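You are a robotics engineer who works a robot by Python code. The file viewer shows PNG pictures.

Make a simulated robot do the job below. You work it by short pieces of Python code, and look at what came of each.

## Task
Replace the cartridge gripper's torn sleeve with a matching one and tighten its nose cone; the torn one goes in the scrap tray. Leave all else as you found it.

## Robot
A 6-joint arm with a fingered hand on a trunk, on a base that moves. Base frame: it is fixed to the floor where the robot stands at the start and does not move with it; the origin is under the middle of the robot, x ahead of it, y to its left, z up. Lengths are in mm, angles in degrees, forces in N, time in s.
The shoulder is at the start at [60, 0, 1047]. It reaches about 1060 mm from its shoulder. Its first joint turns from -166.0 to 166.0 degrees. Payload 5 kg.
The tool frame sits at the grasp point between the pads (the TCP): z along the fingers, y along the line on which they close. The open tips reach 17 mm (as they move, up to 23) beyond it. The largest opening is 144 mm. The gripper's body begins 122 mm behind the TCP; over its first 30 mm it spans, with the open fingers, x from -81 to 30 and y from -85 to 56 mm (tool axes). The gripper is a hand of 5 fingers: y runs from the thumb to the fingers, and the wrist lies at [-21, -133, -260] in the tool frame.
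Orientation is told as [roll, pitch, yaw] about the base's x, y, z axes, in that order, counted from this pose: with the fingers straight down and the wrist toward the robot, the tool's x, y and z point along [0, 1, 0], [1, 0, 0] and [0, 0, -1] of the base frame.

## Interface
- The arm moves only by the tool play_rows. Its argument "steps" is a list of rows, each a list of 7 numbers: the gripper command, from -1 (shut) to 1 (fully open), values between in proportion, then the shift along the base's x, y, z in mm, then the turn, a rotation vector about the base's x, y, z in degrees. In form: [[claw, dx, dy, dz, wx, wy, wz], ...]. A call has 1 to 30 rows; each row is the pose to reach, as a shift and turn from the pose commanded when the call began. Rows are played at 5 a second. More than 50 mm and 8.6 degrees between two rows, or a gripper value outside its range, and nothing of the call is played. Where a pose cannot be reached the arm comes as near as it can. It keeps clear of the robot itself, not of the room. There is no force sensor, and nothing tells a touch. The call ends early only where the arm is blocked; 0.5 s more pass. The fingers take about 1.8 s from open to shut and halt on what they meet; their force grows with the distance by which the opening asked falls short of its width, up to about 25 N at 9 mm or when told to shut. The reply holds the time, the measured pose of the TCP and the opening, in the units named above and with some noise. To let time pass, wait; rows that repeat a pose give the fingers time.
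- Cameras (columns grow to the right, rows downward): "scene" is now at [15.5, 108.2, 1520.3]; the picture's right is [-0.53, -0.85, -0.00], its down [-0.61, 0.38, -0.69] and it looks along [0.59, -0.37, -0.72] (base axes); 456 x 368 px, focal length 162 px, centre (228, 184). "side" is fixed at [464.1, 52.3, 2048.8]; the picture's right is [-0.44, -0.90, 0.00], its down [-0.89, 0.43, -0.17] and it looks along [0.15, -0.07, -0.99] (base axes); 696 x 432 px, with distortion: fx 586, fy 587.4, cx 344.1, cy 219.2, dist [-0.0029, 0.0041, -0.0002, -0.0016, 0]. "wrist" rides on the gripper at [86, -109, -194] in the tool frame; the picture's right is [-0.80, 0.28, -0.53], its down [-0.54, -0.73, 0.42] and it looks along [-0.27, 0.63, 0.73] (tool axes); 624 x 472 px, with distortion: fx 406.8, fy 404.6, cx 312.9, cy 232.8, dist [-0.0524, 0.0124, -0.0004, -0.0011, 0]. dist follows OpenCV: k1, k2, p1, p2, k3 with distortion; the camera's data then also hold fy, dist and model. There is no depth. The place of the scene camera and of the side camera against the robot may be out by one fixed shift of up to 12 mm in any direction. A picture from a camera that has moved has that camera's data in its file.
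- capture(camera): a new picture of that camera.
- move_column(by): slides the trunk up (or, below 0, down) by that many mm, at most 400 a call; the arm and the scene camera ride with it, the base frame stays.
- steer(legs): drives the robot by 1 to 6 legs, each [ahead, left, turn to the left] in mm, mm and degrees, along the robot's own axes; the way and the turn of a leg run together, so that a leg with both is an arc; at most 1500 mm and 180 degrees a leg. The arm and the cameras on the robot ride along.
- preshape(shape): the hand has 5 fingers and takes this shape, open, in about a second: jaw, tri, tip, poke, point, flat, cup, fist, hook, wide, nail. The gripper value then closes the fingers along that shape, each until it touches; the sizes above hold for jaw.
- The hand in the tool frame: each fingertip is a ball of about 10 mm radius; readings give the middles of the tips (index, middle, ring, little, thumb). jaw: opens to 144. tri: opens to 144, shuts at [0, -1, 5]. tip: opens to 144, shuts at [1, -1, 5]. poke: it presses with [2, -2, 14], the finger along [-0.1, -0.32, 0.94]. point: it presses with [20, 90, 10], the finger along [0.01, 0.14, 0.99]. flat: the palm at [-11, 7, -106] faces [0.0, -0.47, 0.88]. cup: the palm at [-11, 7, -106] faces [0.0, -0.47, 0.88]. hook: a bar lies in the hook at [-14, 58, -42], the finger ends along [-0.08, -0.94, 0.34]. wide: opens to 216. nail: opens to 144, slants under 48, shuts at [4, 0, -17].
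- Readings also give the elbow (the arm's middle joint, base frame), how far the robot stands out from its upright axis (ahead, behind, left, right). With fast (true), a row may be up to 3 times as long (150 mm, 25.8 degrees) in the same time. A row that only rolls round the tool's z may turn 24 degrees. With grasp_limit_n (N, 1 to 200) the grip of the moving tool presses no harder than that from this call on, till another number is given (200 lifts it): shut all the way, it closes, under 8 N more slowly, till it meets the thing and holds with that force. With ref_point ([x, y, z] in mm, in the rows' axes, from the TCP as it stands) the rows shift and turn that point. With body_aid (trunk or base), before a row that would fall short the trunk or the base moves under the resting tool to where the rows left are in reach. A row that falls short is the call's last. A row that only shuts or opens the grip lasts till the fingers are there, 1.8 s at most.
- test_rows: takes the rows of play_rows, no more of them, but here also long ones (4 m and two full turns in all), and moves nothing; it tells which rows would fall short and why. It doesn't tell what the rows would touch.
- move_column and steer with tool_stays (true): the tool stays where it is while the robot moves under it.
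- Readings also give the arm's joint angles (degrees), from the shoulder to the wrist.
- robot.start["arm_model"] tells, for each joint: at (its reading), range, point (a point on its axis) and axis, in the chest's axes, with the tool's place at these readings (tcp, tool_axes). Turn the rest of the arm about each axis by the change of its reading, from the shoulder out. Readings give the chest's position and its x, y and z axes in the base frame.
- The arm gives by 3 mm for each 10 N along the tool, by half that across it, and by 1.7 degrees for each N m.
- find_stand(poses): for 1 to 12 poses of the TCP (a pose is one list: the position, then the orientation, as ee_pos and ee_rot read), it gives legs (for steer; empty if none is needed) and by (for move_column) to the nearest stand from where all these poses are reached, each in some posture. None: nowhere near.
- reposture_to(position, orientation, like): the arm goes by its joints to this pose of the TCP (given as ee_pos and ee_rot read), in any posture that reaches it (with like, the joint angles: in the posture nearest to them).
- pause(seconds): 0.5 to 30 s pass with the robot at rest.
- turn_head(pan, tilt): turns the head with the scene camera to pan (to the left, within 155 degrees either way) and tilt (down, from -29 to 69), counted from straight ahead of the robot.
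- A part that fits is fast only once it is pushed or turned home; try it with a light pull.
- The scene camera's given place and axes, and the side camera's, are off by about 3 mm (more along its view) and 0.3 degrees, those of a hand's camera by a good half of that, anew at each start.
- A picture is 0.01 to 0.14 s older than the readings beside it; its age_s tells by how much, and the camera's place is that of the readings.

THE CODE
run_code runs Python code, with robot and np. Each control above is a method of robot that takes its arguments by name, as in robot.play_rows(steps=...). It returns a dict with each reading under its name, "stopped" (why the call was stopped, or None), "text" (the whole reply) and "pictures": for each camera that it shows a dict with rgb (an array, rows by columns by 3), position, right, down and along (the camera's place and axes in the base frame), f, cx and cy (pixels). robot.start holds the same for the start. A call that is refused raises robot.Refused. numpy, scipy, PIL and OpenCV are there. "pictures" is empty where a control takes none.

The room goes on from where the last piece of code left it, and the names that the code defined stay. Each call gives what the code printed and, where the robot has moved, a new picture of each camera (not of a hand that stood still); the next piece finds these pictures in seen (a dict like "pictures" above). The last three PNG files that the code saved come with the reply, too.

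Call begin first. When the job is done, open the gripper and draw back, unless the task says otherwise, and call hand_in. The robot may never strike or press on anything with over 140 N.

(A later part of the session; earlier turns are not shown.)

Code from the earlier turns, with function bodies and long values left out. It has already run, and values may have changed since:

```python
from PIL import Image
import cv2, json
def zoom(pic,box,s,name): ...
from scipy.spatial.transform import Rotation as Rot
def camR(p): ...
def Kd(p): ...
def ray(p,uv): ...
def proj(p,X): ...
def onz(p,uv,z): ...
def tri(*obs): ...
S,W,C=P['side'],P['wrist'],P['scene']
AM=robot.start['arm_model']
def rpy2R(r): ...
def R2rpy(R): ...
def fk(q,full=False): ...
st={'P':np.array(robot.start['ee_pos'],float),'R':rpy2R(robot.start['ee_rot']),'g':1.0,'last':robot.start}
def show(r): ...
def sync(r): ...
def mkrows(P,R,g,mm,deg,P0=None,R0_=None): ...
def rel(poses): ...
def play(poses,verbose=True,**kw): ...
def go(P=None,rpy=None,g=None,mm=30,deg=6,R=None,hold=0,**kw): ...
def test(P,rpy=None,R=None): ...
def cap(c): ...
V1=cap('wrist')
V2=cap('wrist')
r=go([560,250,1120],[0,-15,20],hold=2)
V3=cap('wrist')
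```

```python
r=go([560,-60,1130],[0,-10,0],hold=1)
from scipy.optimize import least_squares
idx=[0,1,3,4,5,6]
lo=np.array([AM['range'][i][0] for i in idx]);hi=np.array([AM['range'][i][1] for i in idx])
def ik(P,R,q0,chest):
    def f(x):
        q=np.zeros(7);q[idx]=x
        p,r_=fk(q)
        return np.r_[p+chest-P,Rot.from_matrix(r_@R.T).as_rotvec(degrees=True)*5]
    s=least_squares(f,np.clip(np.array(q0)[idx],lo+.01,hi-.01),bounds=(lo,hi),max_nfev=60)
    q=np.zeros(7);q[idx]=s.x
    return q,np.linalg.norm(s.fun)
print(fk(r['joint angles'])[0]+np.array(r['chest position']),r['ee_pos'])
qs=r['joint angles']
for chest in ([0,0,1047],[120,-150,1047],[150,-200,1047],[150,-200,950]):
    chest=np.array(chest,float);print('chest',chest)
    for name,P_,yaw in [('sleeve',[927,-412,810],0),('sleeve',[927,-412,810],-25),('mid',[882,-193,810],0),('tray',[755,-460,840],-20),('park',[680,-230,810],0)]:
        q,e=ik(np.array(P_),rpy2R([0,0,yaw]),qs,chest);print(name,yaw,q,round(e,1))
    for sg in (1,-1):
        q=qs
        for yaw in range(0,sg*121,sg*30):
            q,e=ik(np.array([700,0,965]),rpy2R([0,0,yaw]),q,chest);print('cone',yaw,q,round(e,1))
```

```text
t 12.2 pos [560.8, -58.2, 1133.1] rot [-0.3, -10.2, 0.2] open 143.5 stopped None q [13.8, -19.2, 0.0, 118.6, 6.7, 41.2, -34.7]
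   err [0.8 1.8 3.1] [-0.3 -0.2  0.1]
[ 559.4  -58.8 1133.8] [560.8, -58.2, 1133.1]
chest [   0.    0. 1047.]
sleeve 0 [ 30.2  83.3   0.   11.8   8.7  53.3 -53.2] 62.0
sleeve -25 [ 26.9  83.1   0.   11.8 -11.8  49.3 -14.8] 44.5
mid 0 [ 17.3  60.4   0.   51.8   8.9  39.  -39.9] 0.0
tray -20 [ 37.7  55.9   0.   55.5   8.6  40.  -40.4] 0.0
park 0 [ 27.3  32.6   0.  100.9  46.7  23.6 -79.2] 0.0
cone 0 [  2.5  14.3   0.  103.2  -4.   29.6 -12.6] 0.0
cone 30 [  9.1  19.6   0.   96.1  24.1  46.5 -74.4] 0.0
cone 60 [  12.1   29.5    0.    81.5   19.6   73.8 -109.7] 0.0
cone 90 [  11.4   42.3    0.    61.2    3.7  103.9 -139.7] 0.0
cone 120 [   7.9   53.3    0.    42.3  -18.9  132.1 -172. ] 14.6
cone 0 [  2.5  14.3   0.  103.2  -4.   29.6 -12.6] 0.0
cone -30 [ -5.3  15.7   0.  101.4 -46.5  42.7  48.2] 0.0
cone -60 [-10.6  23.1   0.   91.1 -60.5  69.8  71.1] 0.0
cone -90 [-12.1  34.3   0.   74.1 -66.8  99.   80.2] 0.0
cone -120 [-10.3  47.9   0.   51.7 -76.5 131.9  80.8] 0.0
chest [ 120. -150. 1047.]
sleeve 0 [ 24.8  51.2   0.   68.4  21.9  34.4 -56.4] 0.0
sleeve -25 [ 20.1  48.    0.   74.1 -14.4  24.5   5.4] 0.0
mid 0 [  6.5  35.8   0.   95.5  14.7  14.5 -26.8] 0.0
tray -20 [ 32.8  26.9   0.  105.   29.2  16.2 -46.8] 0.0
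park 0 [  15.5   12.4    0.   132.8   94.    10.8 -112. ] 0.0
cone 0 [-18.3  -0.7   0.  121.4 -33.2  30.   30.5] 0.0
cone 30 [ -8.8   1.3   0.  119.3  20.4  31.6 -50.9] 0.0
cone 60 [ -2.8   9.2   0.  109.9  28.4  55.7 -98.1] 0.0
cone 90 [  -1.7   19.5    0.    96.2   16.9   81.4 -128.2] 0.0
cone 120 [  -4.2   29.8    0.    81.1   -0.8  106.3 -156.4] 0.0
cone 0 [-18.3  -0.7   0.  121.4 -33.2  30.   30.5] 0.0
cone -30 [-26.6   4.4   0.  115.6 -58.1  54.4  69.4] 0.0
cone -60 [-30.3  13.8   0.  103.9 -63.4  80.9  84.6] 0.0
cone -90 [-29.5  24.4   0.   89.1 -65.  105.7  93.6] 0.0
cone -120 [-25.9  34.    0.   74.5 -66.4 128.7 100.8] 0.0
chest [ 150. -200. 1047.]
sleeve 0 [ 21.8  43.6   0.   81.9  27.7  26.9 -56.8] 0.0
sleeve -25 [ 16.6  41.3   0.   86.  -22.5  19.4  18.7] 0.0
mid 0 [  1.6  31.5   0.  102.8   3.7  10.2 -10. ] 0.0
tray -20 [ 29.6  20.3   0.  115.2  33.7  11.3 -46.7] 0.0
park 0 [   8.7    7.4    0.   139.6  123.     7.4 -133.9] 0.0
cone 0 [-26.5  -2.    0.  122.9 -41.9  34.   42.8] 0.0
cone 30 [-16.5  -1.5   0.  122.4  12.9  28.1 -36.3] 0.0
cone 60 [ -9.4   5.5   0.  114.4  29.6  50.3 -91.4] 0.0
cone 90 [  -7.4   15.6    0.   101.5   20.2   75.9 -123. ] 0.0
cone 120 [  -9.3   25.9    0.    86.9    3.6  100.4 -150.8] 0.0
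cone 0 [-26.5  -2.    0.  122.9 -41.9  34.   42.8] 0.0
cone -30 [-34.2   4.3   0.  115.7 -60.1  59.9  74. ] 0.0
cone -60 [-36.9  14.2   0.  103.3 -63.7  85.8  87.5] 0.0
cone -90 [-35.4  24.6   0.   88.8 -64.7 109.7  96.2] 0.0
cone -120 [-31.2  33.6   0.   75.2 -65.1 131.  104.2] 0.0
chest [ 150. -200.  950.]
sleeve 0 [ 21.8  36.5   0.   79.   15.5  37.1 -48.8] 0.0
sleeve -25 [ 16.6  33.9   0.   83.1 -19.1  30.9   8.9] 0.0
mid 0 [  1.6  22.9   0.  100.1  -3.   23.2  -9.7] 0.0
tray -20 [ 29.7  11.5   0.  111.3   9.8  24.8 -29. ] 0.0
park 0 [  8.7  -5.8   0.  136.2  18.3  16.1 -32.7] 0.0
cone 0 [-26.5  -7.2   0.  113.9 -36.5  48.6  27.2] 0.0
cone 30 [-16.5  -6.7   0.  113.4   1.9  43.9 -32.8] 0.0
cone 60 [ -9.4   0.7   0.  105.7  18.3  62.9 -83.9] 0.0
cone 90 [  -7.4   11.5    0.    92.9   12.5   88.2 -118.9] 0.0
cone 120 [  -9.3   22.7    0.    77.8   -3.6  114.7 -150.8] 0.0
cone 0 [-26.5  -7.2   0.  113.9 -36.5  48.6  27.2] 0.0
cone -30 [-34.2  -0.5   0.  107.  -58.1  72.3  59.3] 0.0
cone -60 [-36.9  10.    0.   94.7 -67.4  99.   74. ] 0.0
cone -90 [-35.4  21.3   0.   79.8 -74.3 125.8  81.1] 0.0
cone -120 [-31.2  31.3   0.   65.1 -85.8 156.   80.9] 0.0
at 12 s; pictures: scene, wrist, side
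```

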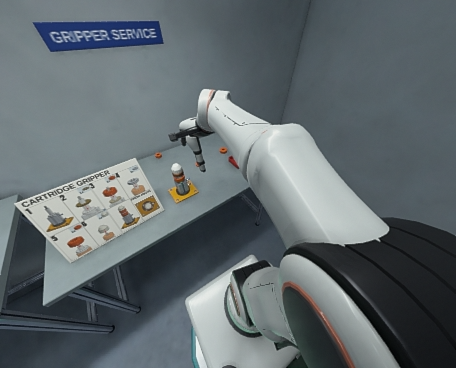

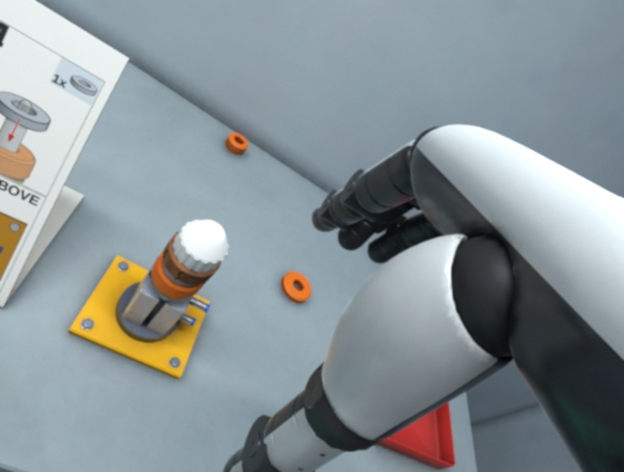

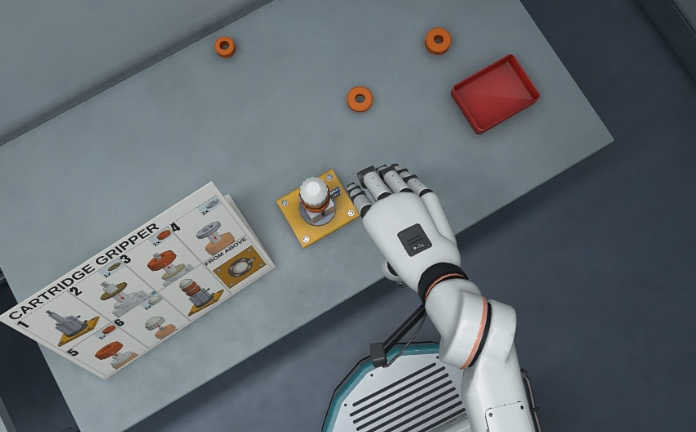

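```python
V4=cap('wrist')
r=robot.steer(legs=[[100,-130,0]]); print(r['text'])
r=robot.move_column(by=-80); print(r['text'])
r=robot.pause(seconds=0.5); sync(r); show(r)
V5=cap('wrist')
```

```text
time: 13.9
ee_pos: [661.2, -188.1, 1133.3]
ee_rot: [-0.3, -10.2, 0.1]
opening: 143.5
shape: jaw
fingertips: [[8.5, 80.4, 4.8], [-15.8, 82.1, 6.6], [-39.2, 82.5, -0.2], [-60.5, 79.6, -27.4], [-0.1, -82.8, 2.7]]
joint angles: [13.6, -19.1, 0.0, 118.5, 6.5, 41.2, -34.4]
elbow: [82.0, -111.0, 1395.0]
trunk travel left (down, up): [-456.0, 134.0]
robot x, y, heading: [100.4, -129.4, -0.0]
stands out: [662.0, 319.0, 319.0, 319.0]
chest position: [101.2, -129.2, 1046.5]
chest axes: [[1.0, -0.0015, -0.0004], [0.0015, 1.0, -0.0002], [0.0004, 0.0002, 1.0]]
head pan, tilt: [-32.0, 46.1]
time: 15.4
ee_pos: [660.9, -188.4, 1053.6]
ee_rot: [-0.3, -10.2, 0.1]
opening: 143.5
shape: jaw
fingertips: [[8.5, 80.4, 4.8], [-15.8, 82.1, 6.6], [-39.2, 82.5, -0.2], [-60.5, 79.6, -27.4], [-0.1, -82.8, 2.7]]
joint angles: [13.7, -19.0, 0.0, 118.5, 6.6, 41.2, -34.5]
elbow: [85.5, -110.6, 1315.1]
trunk travel left (down, up): [-376.0, 214.0]
robot x, y, heading: [100.5, -129.5, -0.0]
stands out: [662.0, 319.0, 319.0, 319.0]
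chest position: [101.3, -129.5, 966.9]
chest axes: [[1.0, -0.0015, -0.0004], [0.0015, 1.0, -0.0002], [0.0004, 0.0002, 1.0]]
head pan, tilt: [-32.0, 46.1]
t 16.0 pos [660.8, -188.4, 1053.2] rot [-0.3, -10.2, 0.1] open 143.5 stopped None q [13.7, -19.0, 0.0, 118.5, 6.6, 41.2, -34.5]
at 16 s; pictures: scene, wrist, side
```

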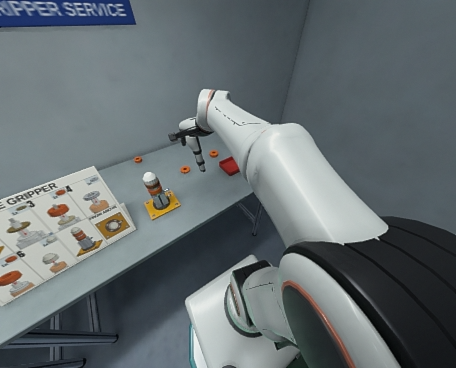

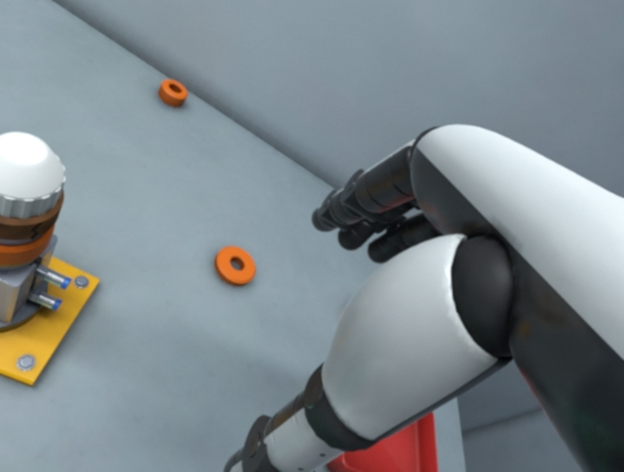

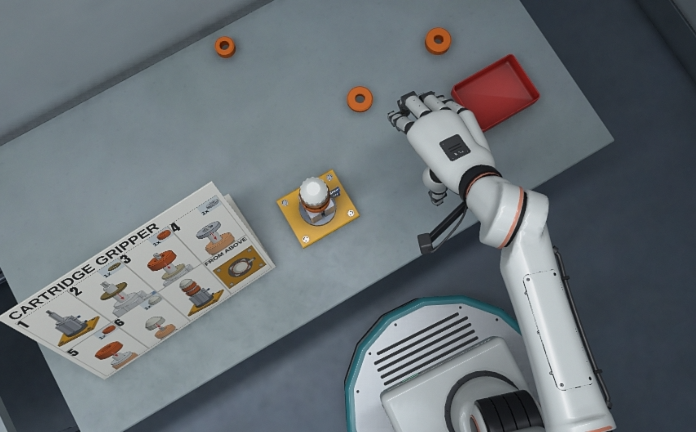

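```python
r=robot.preshape(shape='tri'); print(r['fingertips'],r['opening'])
for g in (0.4,0.1,-0.1,-0.2,-0.3,-0.4,-0.5):
    r=go(g=g,hold=2,verbose=False); print(g,r['opening'],r['fingertips'])
show(r)
```

```text
[[12.6, 80.6, 4.7], [-11.5, 81.8, 6.0], [-35.0, -10.9, -72.7], [-52.0, -13.1, -79.9], [-0.1, -82.8, 2.7]] 142.3
0.4 100.7 [[12.1, 60.5, 5.9], [-12.9, 60.3, 6.0], [-35.3, -10.9, -78.9], [-52.2, -11.1, -87.8], [0.3, -62.1, 3.4]]
0.1 79.1 [[11.7, 49.4, 5.3], [-13.1, 49.2, 5.2], [-34.9, -10.2, -78.1], [-50.7, -10.4, -86.7], [0.2, -51.0, 4.0]]
-0.1 65.3 [[12.2, 42.4, 4.7], [-13.4, 41.6, 5.2], [-34.9, -10.2, -78.1], [-51.7, -12.4, -87.7], [-0.2, -43.0, 2.9]]
-0.2 57.2 [[12.2, 37.6, 4.5], [-13.2, 37.0, 5.3], [-35.0, -9.7, -79.4], [-50.8, -11.4, -88.7], [0.4, -39.9, 3.9]]
-0.3 49.8 [[11.8, 35.0, 5.8], [-12.8, 34.9, 6.6], [-35.0, -9.7, -79.4], [-51.8, -12.3, -88.2], [0.1, -36.2, 4.0]]
-0.4 42.3 [[12.4, 31.5, 6.3], [-13.5, 31.3, 6.2], [-35.0, -9.7, -79.4], [-51.8, -12.3, -88.2], [0.1, -32.2, 4.1]]
-0.5 35.6 [[12.6, 28.0, 5.2], [-12.9, 26.9, 5.1], [-35.0, -9.7, -79.4], [-51.8, -12.3, -88.2], [0.0, -29.3, 4.3]]
t 26.7 pos [660.8, -188.4, 1053.1] rot [-0.3, -10.0, 0.1] open 35.6 stopped None q [13.7, -19.0, 0.0, 118.5, 6.6, 41.1, -34.5]
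at 27 s; pictures: scene, wrist, side
```

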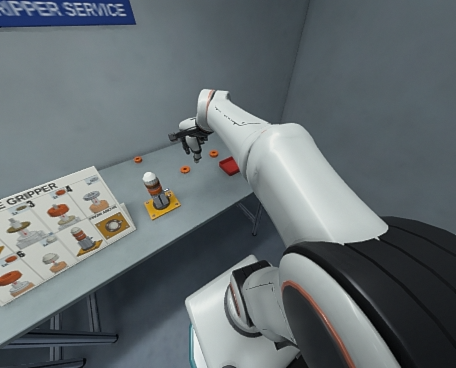

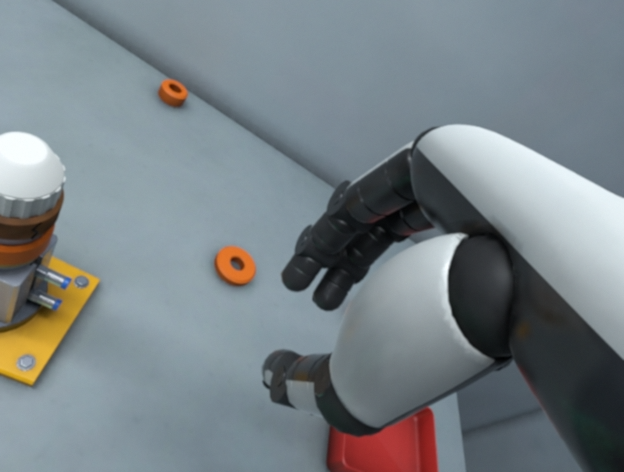

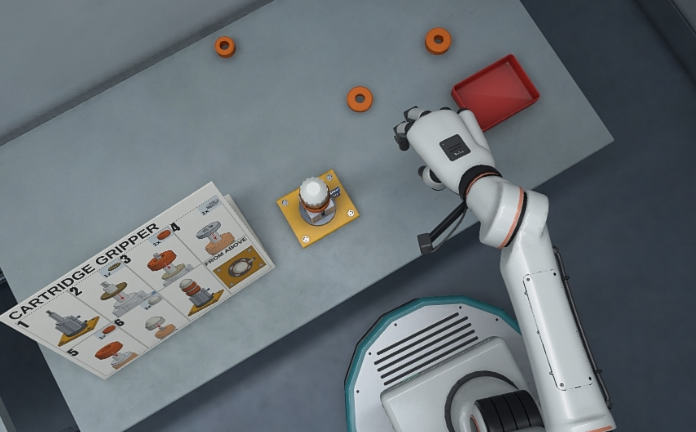

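```python
views=[]
def snap():
    r=robot.pause(seconds=0.5); p=cap('wrist'); p['ee']=np.array(r['ee_pos']);p['eR']=rpy2R(r['ee_rot']);p['q']=r['joint angles']; return p
go([690,-40,1075],[0,0,0],g=0.1,verbose=False)
for yaw in (-60,-20,20,60,90):
    r=go([690,-10,1065],[0,0,yaw],hold=1)
    views.append(snap())
def mosaic(ps,name,cols=3,box=None,s=1):
    ims=[Image.fromarray(p['rgb'] if isinstance(p,dict) else p) for p in ps]
    if box: ims=[i.crop(box) for i in ims]
    if s!=1: ims=[i.resize((int(i.width*s),int(i.height*s)),Image.BICUBIC) for i in ims]
    w,h=ims[0].size; rows=(len(ims)+cols-1)//cols
    M=Image.new('RGB',(w*min(cols,len(ims)),h*rows))
    for k,i in enumerate(ims): M.paste(i,((k%cols)*w,(k//cols)*h))
    M.save(name)
mosaic(views,'a.png')
```

```text
t 31.7 pos [691.1, -9.0, 1062.0] rot [-0.1, -0.2, -59.8] open 77.4 stopped None q [-27.0, 7.4, 0.0, 86.5, -69.2, 102.5, 57.8]
   err [ 1.1  1.  -3. ] [-0.2 -0.   0.2]
t 34.1 pos [689.5, -10.4, 1063.9] rot [-0.1, -0.1, -19.9] open 77.4 stopped None q [-20.1, -4.9, 0.0, 100.2, -45.9, 67.7, 30.6]
   err [-0.5 -0.4 -1.1] [-0.1 -0.1  0.1]
t 36.4 pos [688.8, -9.7, 1065.6] rot [-0.3, 0.0, 19.9] open 77.4 stopped None q [-7.7, -6.0, 0.0, 101.0, -5.8, 57.1, -31.6]
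   err [-1.2  0.3  0.6] [-0.3 -0.1 -0.1]
t 38.7 pos [690.6, -10.4, 1064.6] rot [-0.2, 0.1, 59.8] open 77.4 stopped None q [0.7, 4.5, 0.0, 89.7, 10.5, 81.9, -91.7]
   err [ 0.6 -0.4 -0.4] [-0.2 -0.1 -0.2]
t 40.6 pos [692.4, -10.6, 1064.8] rot [-0.1, -0.2, 90.2] open 77.4 stopped None q [1.5, 16.8, 0.0, 74.4, 1.9, 109.5, -127.5]
   err [ 2.4 -0.6 -0.2] [ 0.2 -0.1  0.2]
at 41 s; pictures: scene, wrist, side, a.png
```

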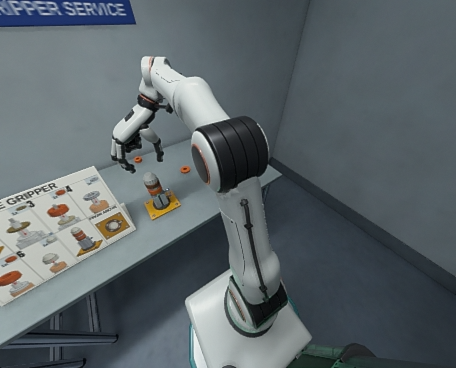

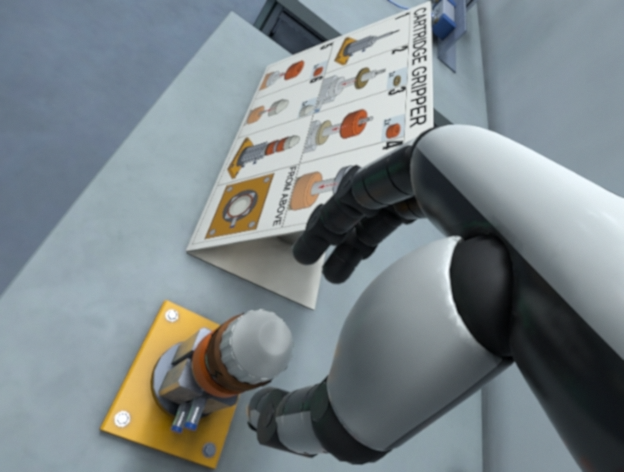

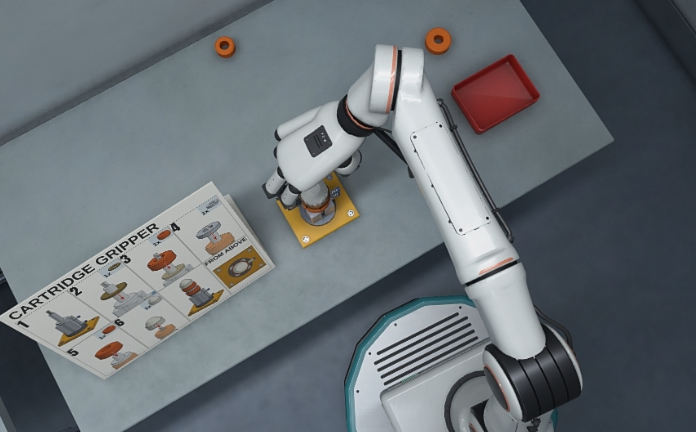

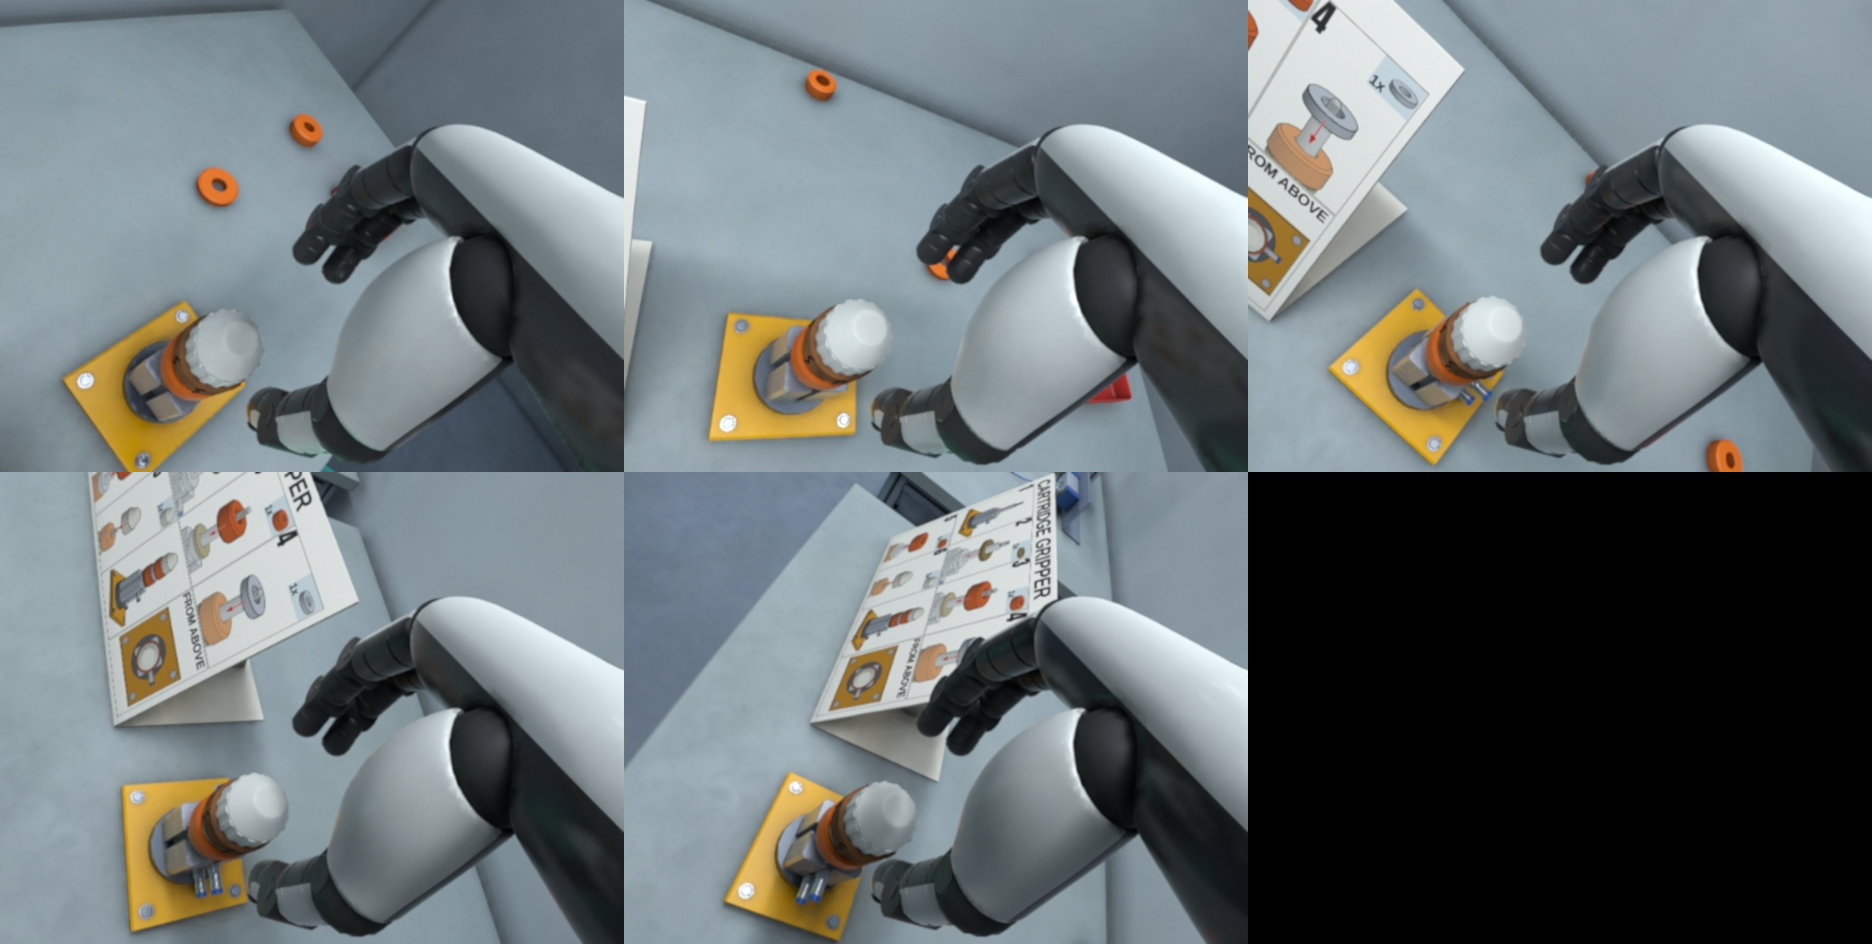

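```python
def grid(p,box,s,step=20,marks=None):
    from PIL import ImageDraw
    im=Image.fromarray(p['rgb']).crop(box); im=im.resize((int(im.width*s),int(im.height*s)),Image.BICUBIC)
    d=ImageDraw.Draw(im)
    if step:
        for x in range((box[0]//step+1)*step,box[2],step):
            X=(x-box[0]+.5)*s; d.line([X,0,X,8],fill='yellow'); d.text((X+2,8),str(x),fill='yellow')
        for y in range((box[1]//step+1)*step,box[3],step):
            Y=(y-box[1]+.5)*s; d.line([0,Y,8,Y],fill='yellow'); d.text((10,Y-5),str(y),fill='yellow')
    for m in (marks or []):
        pts,col=m
        for u,v in pts:
            X=(u-box[0]+.5)*s;Y=(v-box[1]+.5)*s; d.ellipse([X-1,Y-1,X+1,Y+1],fill=col)
    return np.array(im)
mosaic([grid(v,(50,272,310,472),2.4) for v in views]+[grid(views[4],(200,180,460,380),2.4)],'a.png')
```

```text
at 41 s; pictures: a.png
```

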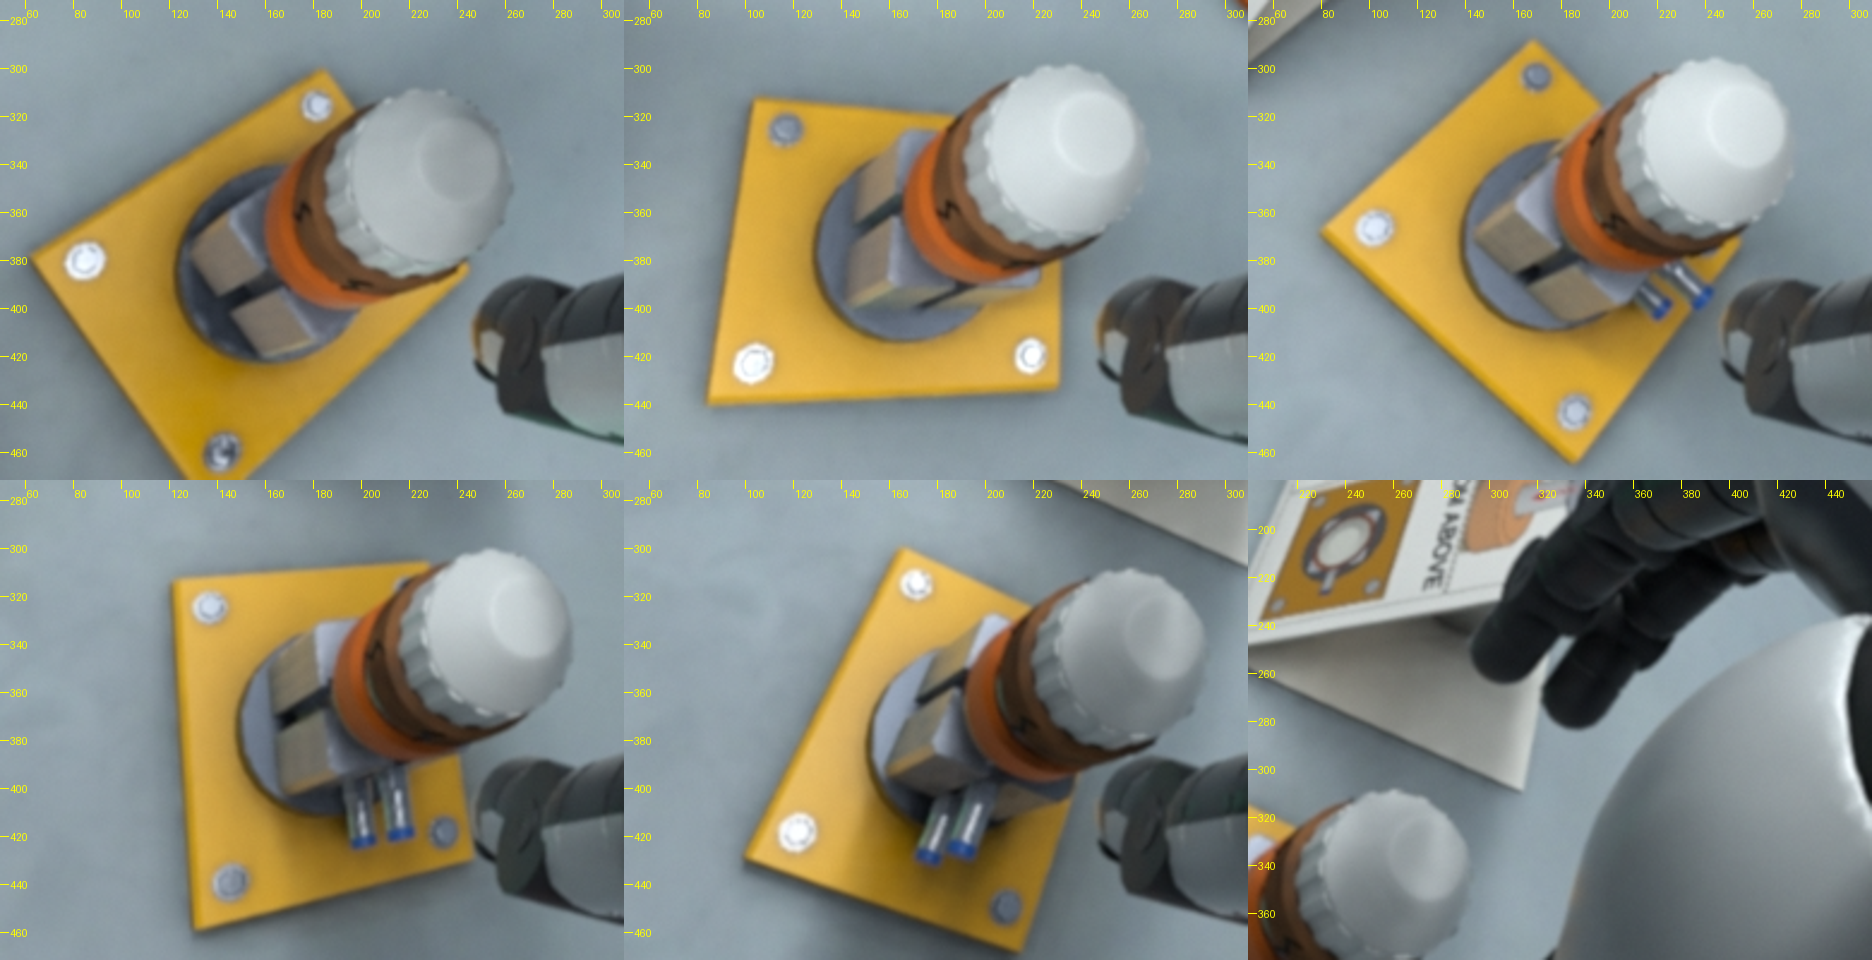

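```python
def m2(X,Y): return (50+X/2.4-.5,272+Y/2.4-.5)
obs={'B1':[],'B2':[],'B3':[],'B4':[],'top':[]}
for k,dct in enumerate([dict(B4=(85,260),B1=(222,452),B3=(317,105),top=(459,158)),dict(B4=(162,129),B1=(129,363),B2=(406,355),top=(470,130)),
   dict(B4=(288,76),B1=(126,228),B2=(326,412),top=(501,126)),dict(B1=(209,127),B2=(231,401),B3=(443,352),top=(526,138)),dict(B1=(292,104),B2=(173,352),B3=(382,427),top=(540,157))]):
    for n,xy in dct.items(): obs[n].append((views[k],m2(*xy)))
for n,(X,Y) in dict(B1=(47,583),B2=(337,1138),B3=(514,813),top=(535,147)).items(): obs[n].append((V1,(X/4-.5,100+Y/4-.5)))
for n in obs: print(n,tri(*obs[n]))
go([720,-120,1065],[0,0,10],verbose=False)
sv=[]
for P_,rpy in [([850,-250,900],[0,-15,-10]),([890,-450,890],[0,-15,-20]),([900,-430,880],[0,0,-60])]:
    r=go(P_,rpy,hold=1); sv.append(snap())
mosaic(sv,'a.png')
```

```text
B1 (array([649. ,  44.9, 869.6]), [19.0, 14.7, 14.4, 16.3, 17.7, 37.1])
B2 (array([657.2, -60.8, 807.5]), [1.0, 1.2, 1.4, 0.9, 1.6])
B3 (array([749.1, -54.1, 807.6]), [0.9, 1.5, 0.5, 1.5])
B4 (array([740.8,  59.2, 808.6]), [0.2, 1.2, 1.0])
top (array([ 699.1,   -1.5, 1003.2]), [0.5, 1.3, 0.5, 2.2, 0.3, 1.7])
t 47.1 pos [851.3, -249.1, 900.1] rot [-0.1, -15.0, -9.9] open 77.4 stopped None q [12.2, 15.4, 0.0, 105.9, 14.1, 8.0, -19.5]
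   err [1.3 0.9 0.1] [-0.1  0.   0.1]
t 49.7 pos [890.7, -451.1, 888.2] rot [0.1, -14.9, -20.0] open 77.4 stopped None q [27.0, 31.1, 0.0, 84.6, 20.7, 15.9, -32.4]
   err [ 0.7 -1.1 -1.8] [0.1 0.1 0. ]
t 52.8 pos [899.2, -429.2, 879.8] rot [0.1, 0.2, -59.8] open 77.4 stopped None q [16.7, 43.6, 0.0, 59.5, -47.5, 61.4, 40.4]
   err [-0.8  0.8 -0.2] [0.2 0.  0.2]
at 53 s; pictures: scene, wrist, side, a.png
```

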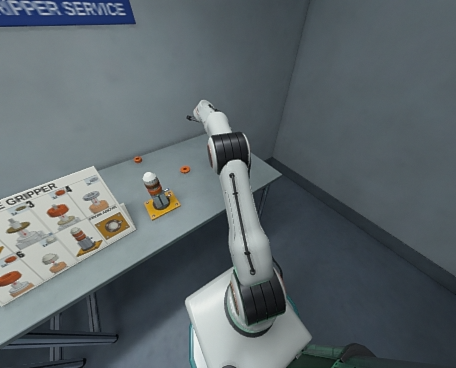

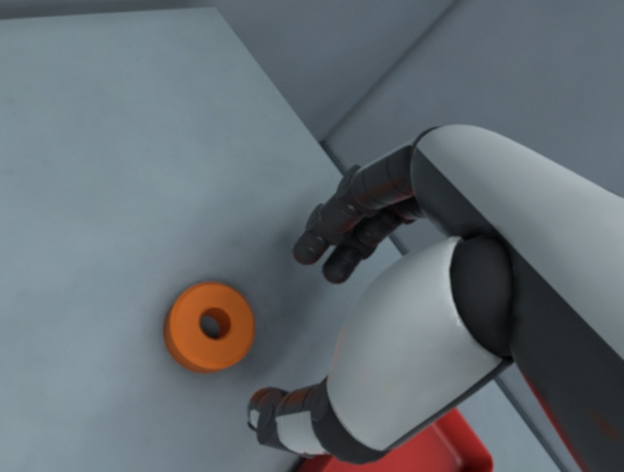

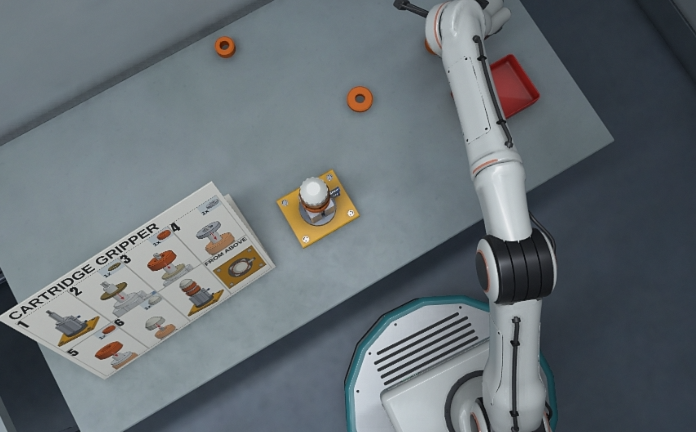

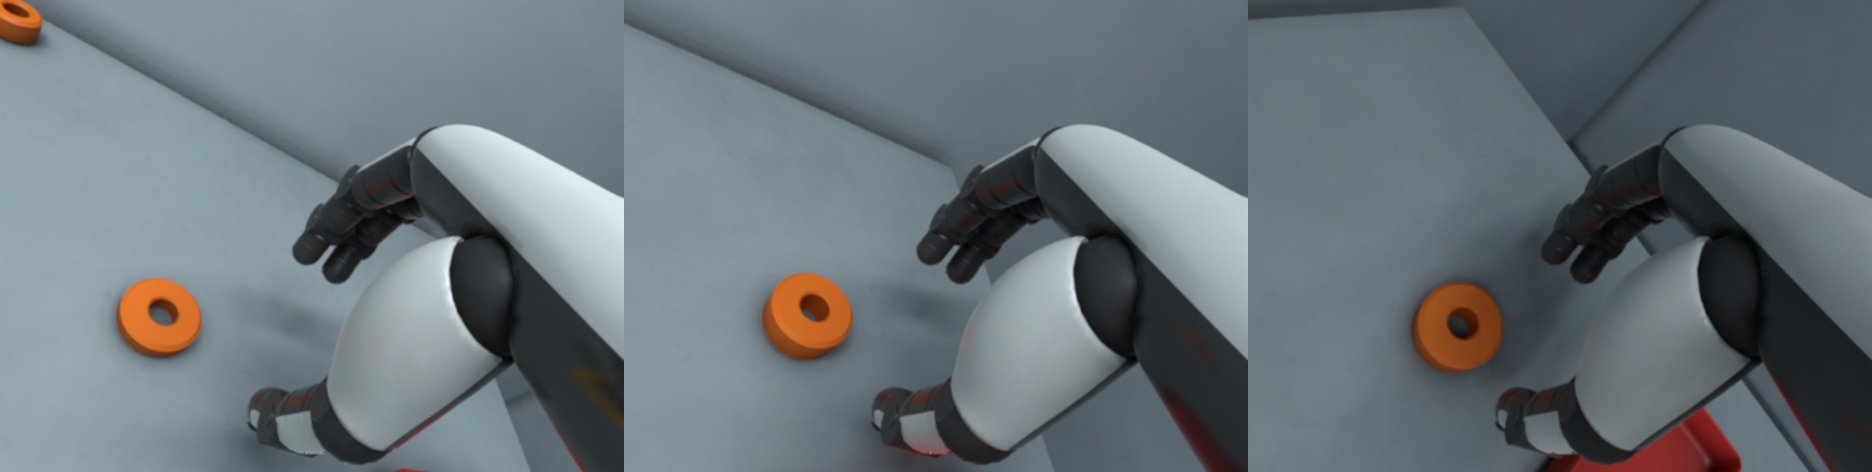

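```python
x=obs['B1'].pop(); obs['B4'].append(x)
def corr(p,h):
    R=camR(p); Rn=Rot.from_rotvec(h[3:6],degrees=True).as_matrix()@R
    q=dict(p); q['position']=np.array(p['position'])+R.T@h[:3]; q['right'],q['down'],q['along']=Rn; return q
names=list(obs)
def res(x):
    h=x[:6];out=[h[:3]/1.8*.7,h[3:]/.18*.7]
    for i,n in enumerate(names):
        for p,uv in obs[n]: out.append(proj(corr(p,h),x[6+3*i:9+3*i])[0]-uv)
    return np.concatenate(out)
s=least_squares(res,np.r_[np.zeros(6),np.concatenate([tri(*obs[n])[0] for n in names])])
np.set_printoptions(precision=2)
H=s.x[:6];print(H,np.sqrt(np.mean(s.fun[6:]**2)))
pts={n:s.x[6+3*i:9+3*i] for i,n in enumerate(names)};print(pts,np.mean([pts[b] for b in names[:4]],0))
def omask(p):
    a=p['rgb'].astype(float); return (a[...,0]-a[...,2])/(a.sum(2)+1)
from skimage import measure
```

```text
[ 1.94 -0.76 -0.4  -0.06 -0.02  0.08] 0.6791053001648053
{'B1': array([648.87,  50.79, 811.98]), 'B2': array([657.93, -61.01, 811.6 ]), 'B3': array([748.88, -54.1 , 812.31]), 'B4': array([740.42,  58.03, 813.91]), 'top': array([ 699.2 ,   -1.89, 1006.6 ])} [699.03  -1.57 812.45]
Traceback (most recent call last):
  File "code14", line 18, in <module>
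    from skimage import measure
ModuleNotFoundError: No module named 'skimage'
at 53 s; pictures: none, as the robot has not moved
```

```python
def contour(p,uv,rad=60,th=None):
    a=p['rgb'].astype(np.float32); m=(a[...,0]-a[...,2])
    U=4; M=cv2.resize(m,None,fx=U,fy=U,interpolation=cv2.INTER_CUBIC)
    th=30 if th is None else th
    cs,_=cv2.findContours((M>th).astype(np.uint8),cv2.RETR_EXTERNAL,cv2.CHAIN_APPROX_NONE)
    cs=[(c[:,0]+.5)/U-.5 for c in cs if len(c)>40]
    return min(cs,key=lambda c:np.linalg.norm(c.mean(0)-uv))
ang=np.linspace(0,2*np.pi,72,endpoint=False)
def circ(c,r,z,n=72):
    a=np.linspace(0,2*np.pi,n,endpoint=False); return np.c_[c[0]+r*np.cos(a),c[1]+r*np.sin(a),np.full(n,z)]
dirs=np.c_[np.cos(ang),np.sin(ang)][::2]
def sleeve_pts(c,r,z0,h,ch=1.5): return np.vstack([circ(c,r-ch,z0),circ(c,r,z0+ch),circ(c,r,z0+h-ch),circ(c,r-ch,z0+h)])
sl={'right':dict(c=(927,-412),v=[sv[1],sv[2],views[0],W]),'mid':dict(c=(882,-193),v=[sv[0],V1,V5,views[0],V4]),'left':dict(c=(1128,26),v=[V1,V5,V4,V2,views[1]])}
for n,d in sl.items():
    d['sup']=[(contour(p,proj(p,[*d['c'],810])[0])@dirs.T).max(0) for p in d['v']]
def fit(Hh):
  for n,d in sl.items():
    def f(x):
        o=[]
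        for i,(p,sp) in enumerate(zip(d['v'],d['sup'])):
            sh=x[5+2*i:7+2*i]
            o+= [((proj(corr(p,Hh),sleeve_pts(x[:2],x[2],x[3],x[4]))+sh)@dirs.T).max(0)-sp, sh*1.0]
        return np.concatenate(o)
    s=least_squares(f,np.r_[d['c'],28,800,15,np.zeros(2*len(d['v']))]); d['fit']=s.x[:5]; print(n,s.x[:5],s.x[5:],np.sqrt(np.mean(s.fun**2)))
fit(H);fit(H*0)
```

```text
right [ 925.88 -411.36   28.75  801.89   21.59] [-0.23 -0.41 -0.04 -0.1   0.15  0.86  0.69 -0.34] 0.3714755103218238
mid [ 881.3  -192.23   29.13  801.91   12.24] [-0.27 -0.4   0.33  0.14  0.05 -0.08  0.33  0.91  0.39  0.07] 0.25923933251921855
left [1123.87   28.14   21.57  801.04   23.34] [-0.   -0.08 -0.1  -0.1   0.16  0.16 -0.38  0.03  0.26 -0.15] 0.2818564736728219
right [ 926.24 -410.47   28.89  799.06   21.53] [-0.19 -0.46 -0.21 -0.08  0.36  0.86  0.81  0.07] 0.36787815952920894
mid [ 881.38 -191.33   29.22  799.12   12.19] [-0.36 -0.57  0.41  0.19  0.01  0.13  0.25  0.64  0.4   0.41] 0.2555165621285259
left [1123.65   28.88   21.6   798.59   23.34] [ 0.06 -0.18 -0.07 -0.16  0.17  0.27 -0.48  0.26  0.21 -0.24] 0.2840709678205256
at 53 s; pictures: none, as the robot has not moved
```

```python
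go([850,-330,950],[0,-10,-20],verbose=False)
go([720,-200,960],[0,-20,0],verbose=False)
test([690,-140,900],[0,-45,0])
```

```text
would fall short: row 1 (row 1: joint 3, 6 at its end (1 is at the shoulder); short by 33.0 mm and 9.0 degrees; the last pose is in reach with the trunk moved by 200.0 mm; with body_aid the robot looks for a place from which the rows are in reach)
fingertips at the last pose, as now bent (base frame): [[729.0, -128.0, 930.0], [729.0, -153.0, 931.0], [628.0, -175.0, 948.0], [620.0, -192.0, 953.0], [657.0, -140.0, 861.0]]
at 57 s; pictures: scene, wrist, side
```

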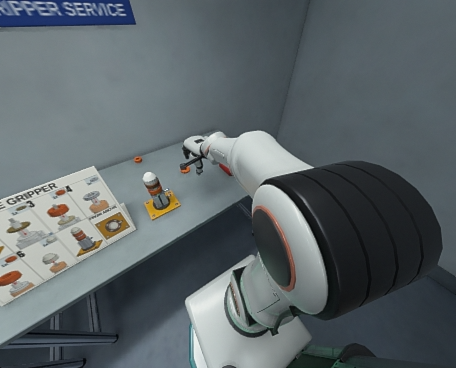

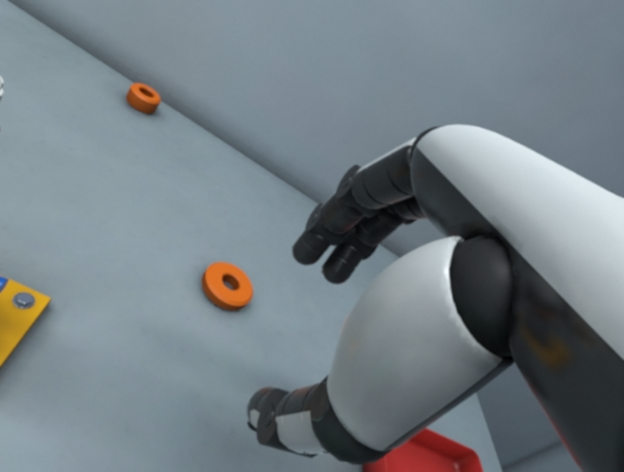

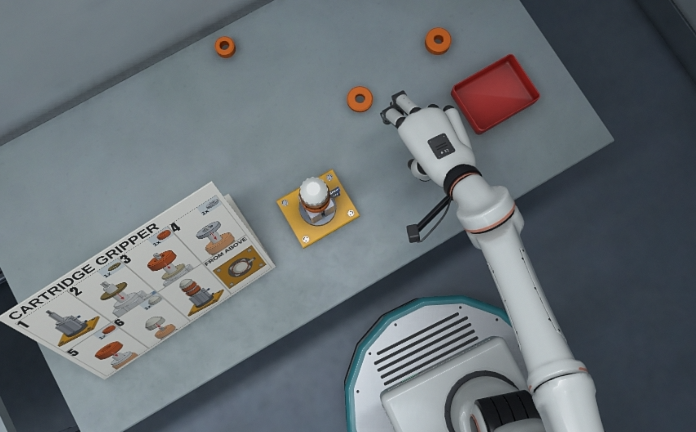

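```python
t=test([745,-125,935],[0,-35,60])
if t.startswith('every'):
    go([745,-170,960],[0,-25,50],verbose=False)
    go([745,-125,935],[0,-35,60],hold=1)
    V6=snap()
    Image.fromarray(grid(V6,(60,40,320,400),3.5)).save('a.png')
```

```text
every row is in reach
fingertips at the last pose, as now bent (base frame): [[757.0, -81.0, 958.0], [779.0, -93.0, 959.0], [749.0, -189.0, 994.0], [760.0, -203.0, 1000.0], [726.0, -159.0, 902.0]]
t 60.4 pos [746.5, -125.6, 934.5] rot [-0.4, -35.0, 60.0] open 77.4 stopped None q [25.9, 22.0, 0.0, 103.7, 50.8, 90.8, -150.9]
   err [ 1.5 -0.6 -0.5] [-0.16 -0.28 -0.23]
at 61 s; pictures: scene, wrist, side, a.png
```

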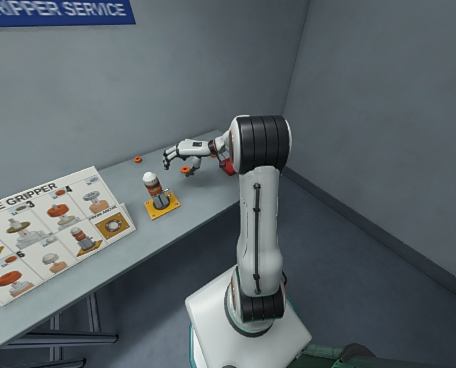

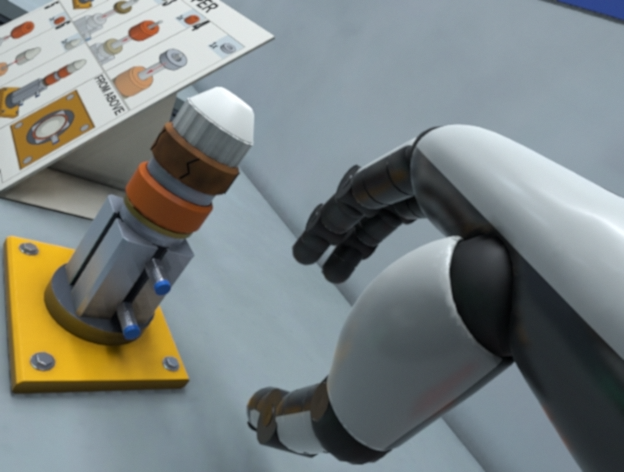

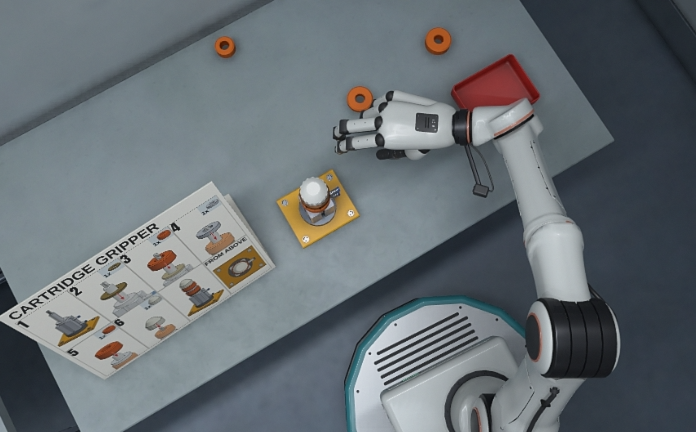

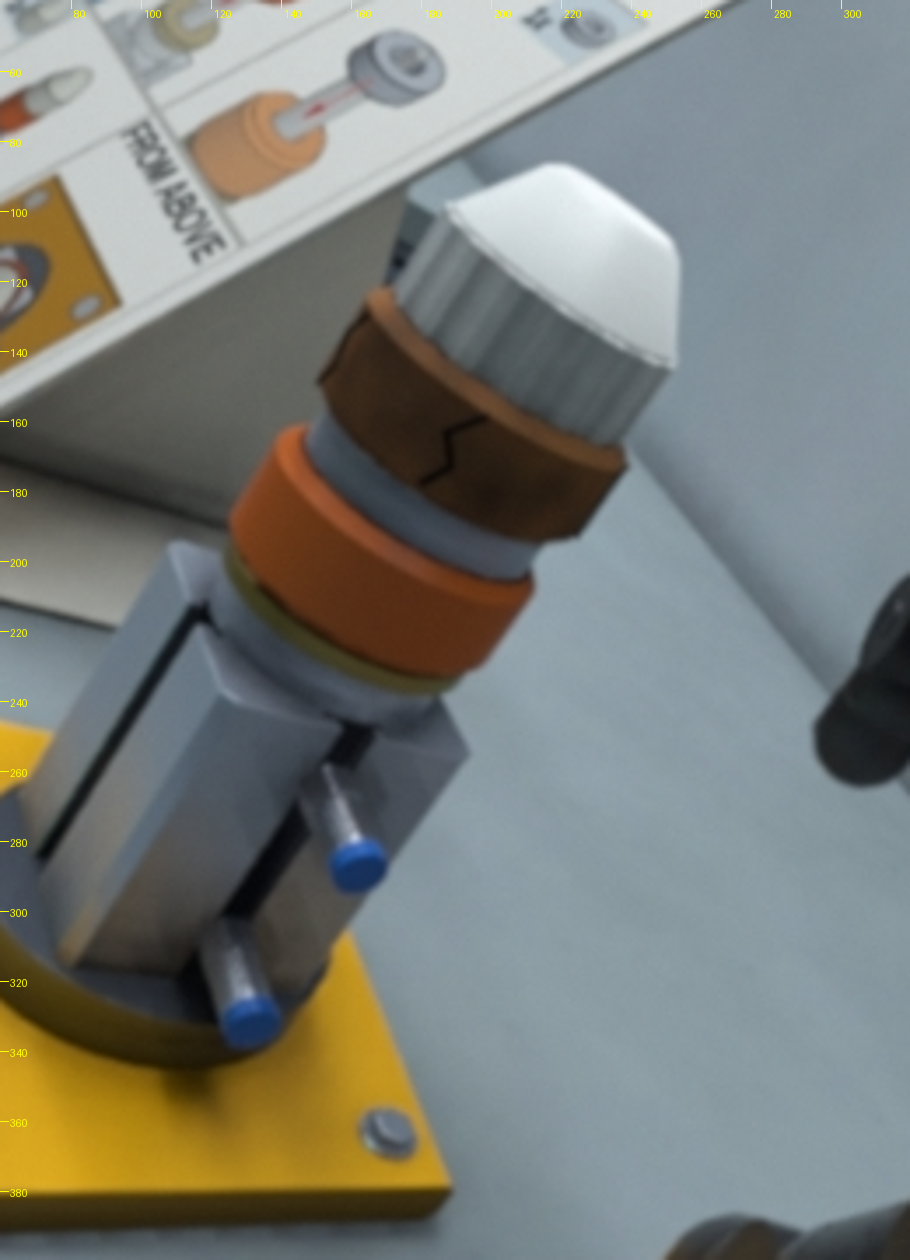

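```python
Image.fromarray(grid(V6,(0,220,200,400),4)).save('b.png')
obs['B3'].append((V6,(60+389/3.5-.5,40+1131/3.5-.5)));obs['B1'].append((V6,(28,248.3)));obs['B2'].append((V6,(41.5,360)));obs['top'].append((V6,(235.2,96.8)))
s=least_squares(res,np.r_[np.zeros(6),np.concatenate([tri(*obs[n])[0] for n in names])])
H=s.x[:6];print(H,np.sqrt(np.mean(s.fun[6:]**2)))
pts={n:s.x[6+3*i:9+3*i] for i,n in enumerate(names)};print(pts,np.mean([pts[b] for b in names[:4]],0))
AX=pts['top'][:2].copy()
fit(H)
def onaxis(p,uv,r):
    o,v=ray(corr(p,H),uv); a=v[:2]@v[:2]; b=2*v[:2]@(o[:2]-AX); c=(o[:2]-AX)@(o[:2]-AX)-r*r
    t=(-b-np.sqrt(max(b*b-4*a*c,0)))/2/a; return o+t*v
def tang(p,uv):
    o,v=ray(corr(p,H),uv); t=-(v[:2]@(o[:2]-AX))/(v[:2]@v[:2]); X=o+t*v; return round(np.linalg.norm(X[:2]-AX),1),round(X[2],1)
z6=lambda X,Y:(60+X/3.5-.5,40+Y/3.5-.5)
for n,xy in dict(coneTL=(445,205),coneTR=(678,368),coneBL=(393,287),coneBR=(620,445),brTL=(367,297),brTR=(628,466),brBL=(318,382),brBR=(578,537),spL=(315,415),spR=(540,555),orTL=(276,440),orTR=(535,591),orBL=(229,522),orBR=(484,662)).items():
    print(n,tang(V6,z6(*xy)))
for n,xy,r_ in [('conetop',(545,302),25),('conebot',(495,385),25),('br top',(480,405),28.7),('brbot',(425,492),28.7),('spbot',(400,540),24),('ortop',(385,560),28.7),('orbot',(335,640),28.7)]:
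    print(n,onaxis(V6,z6(*xy),r_))
```

```text
[ 2.1  -0.98 -0.96 -0.05 -0.09 -0.02] 0.6452952167944325
{'B1': array([649.12,  50.85, 813.04]), 'B2': array([657.66, -60.8 , 813.05]), 'B3': array([748.86, -54.19, 813.5 ]), 'B4': array([740.58,  57.92, 814.85]), 'top': array([ 699.15,   -1.94, 1007.25])} [699.06  -1.55 813.61]
right [ 925.75 -411.41   28.75  802.67   21.63] [-0.39 -0.36 -0.23 -0.18  0.58  0.94  1.16 -0.24] 0.3852475885860187
mid [ 880.91 -192.31   29.09  803.03   12.28] [-0.49 -0.48  0.35  0.29  0.2  -0.09  0.45  0.84  0.51  0.14] 0.2656230325485604
left [1123.9    27.35   21.56  802.27   23.36] [-0.03 -0.11 -0.03 -0.17  0.24  0.15 -0.52  0.11  0.28 -0.13] 0.2840059792180802
coneTL (np.float64(25.1), np.float64(988.1))
coneTR (np.float64(27.2), np.float64(988.2))
coneBL (np.float64(25.0), np.float64(969.5))
coneBR (np.float64(26.5), np.float64(968.7))
brTL (np.float64(28.0), np.float64(965.2))
brTR (np.float64(30.2), np.float64(966.2))
brBL (np.float64(27.3), np.float64(945.8))
brBR (np.float64(30.2), np.float64(948.0))
spL (np.float64(24.6), np.float64(939.7))
spR (np.float64(26.0), np.float64(940.1))
orTL (np.float64(28.2), np.float64(931.3))
orTR (np.float64(29.3), np.float64(933.1))
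orBL (np.float64(27.6), np.float64(911.3))
orBR (np.float64(29.1), np.float64(913.7))
conetop [687.46 -24.03 987.72]
conebot [688.14 -24.38 970.12]
br top [686.26 -27.58 966.44]
brbot [686.61 -27.75 947.16]
spbot [689.63 -23.97 934.98]
ortop [687.26 -28.06 931.86]
orbot [687.63 -28.22 912.92]
at 61 s; pictures: b.png
```

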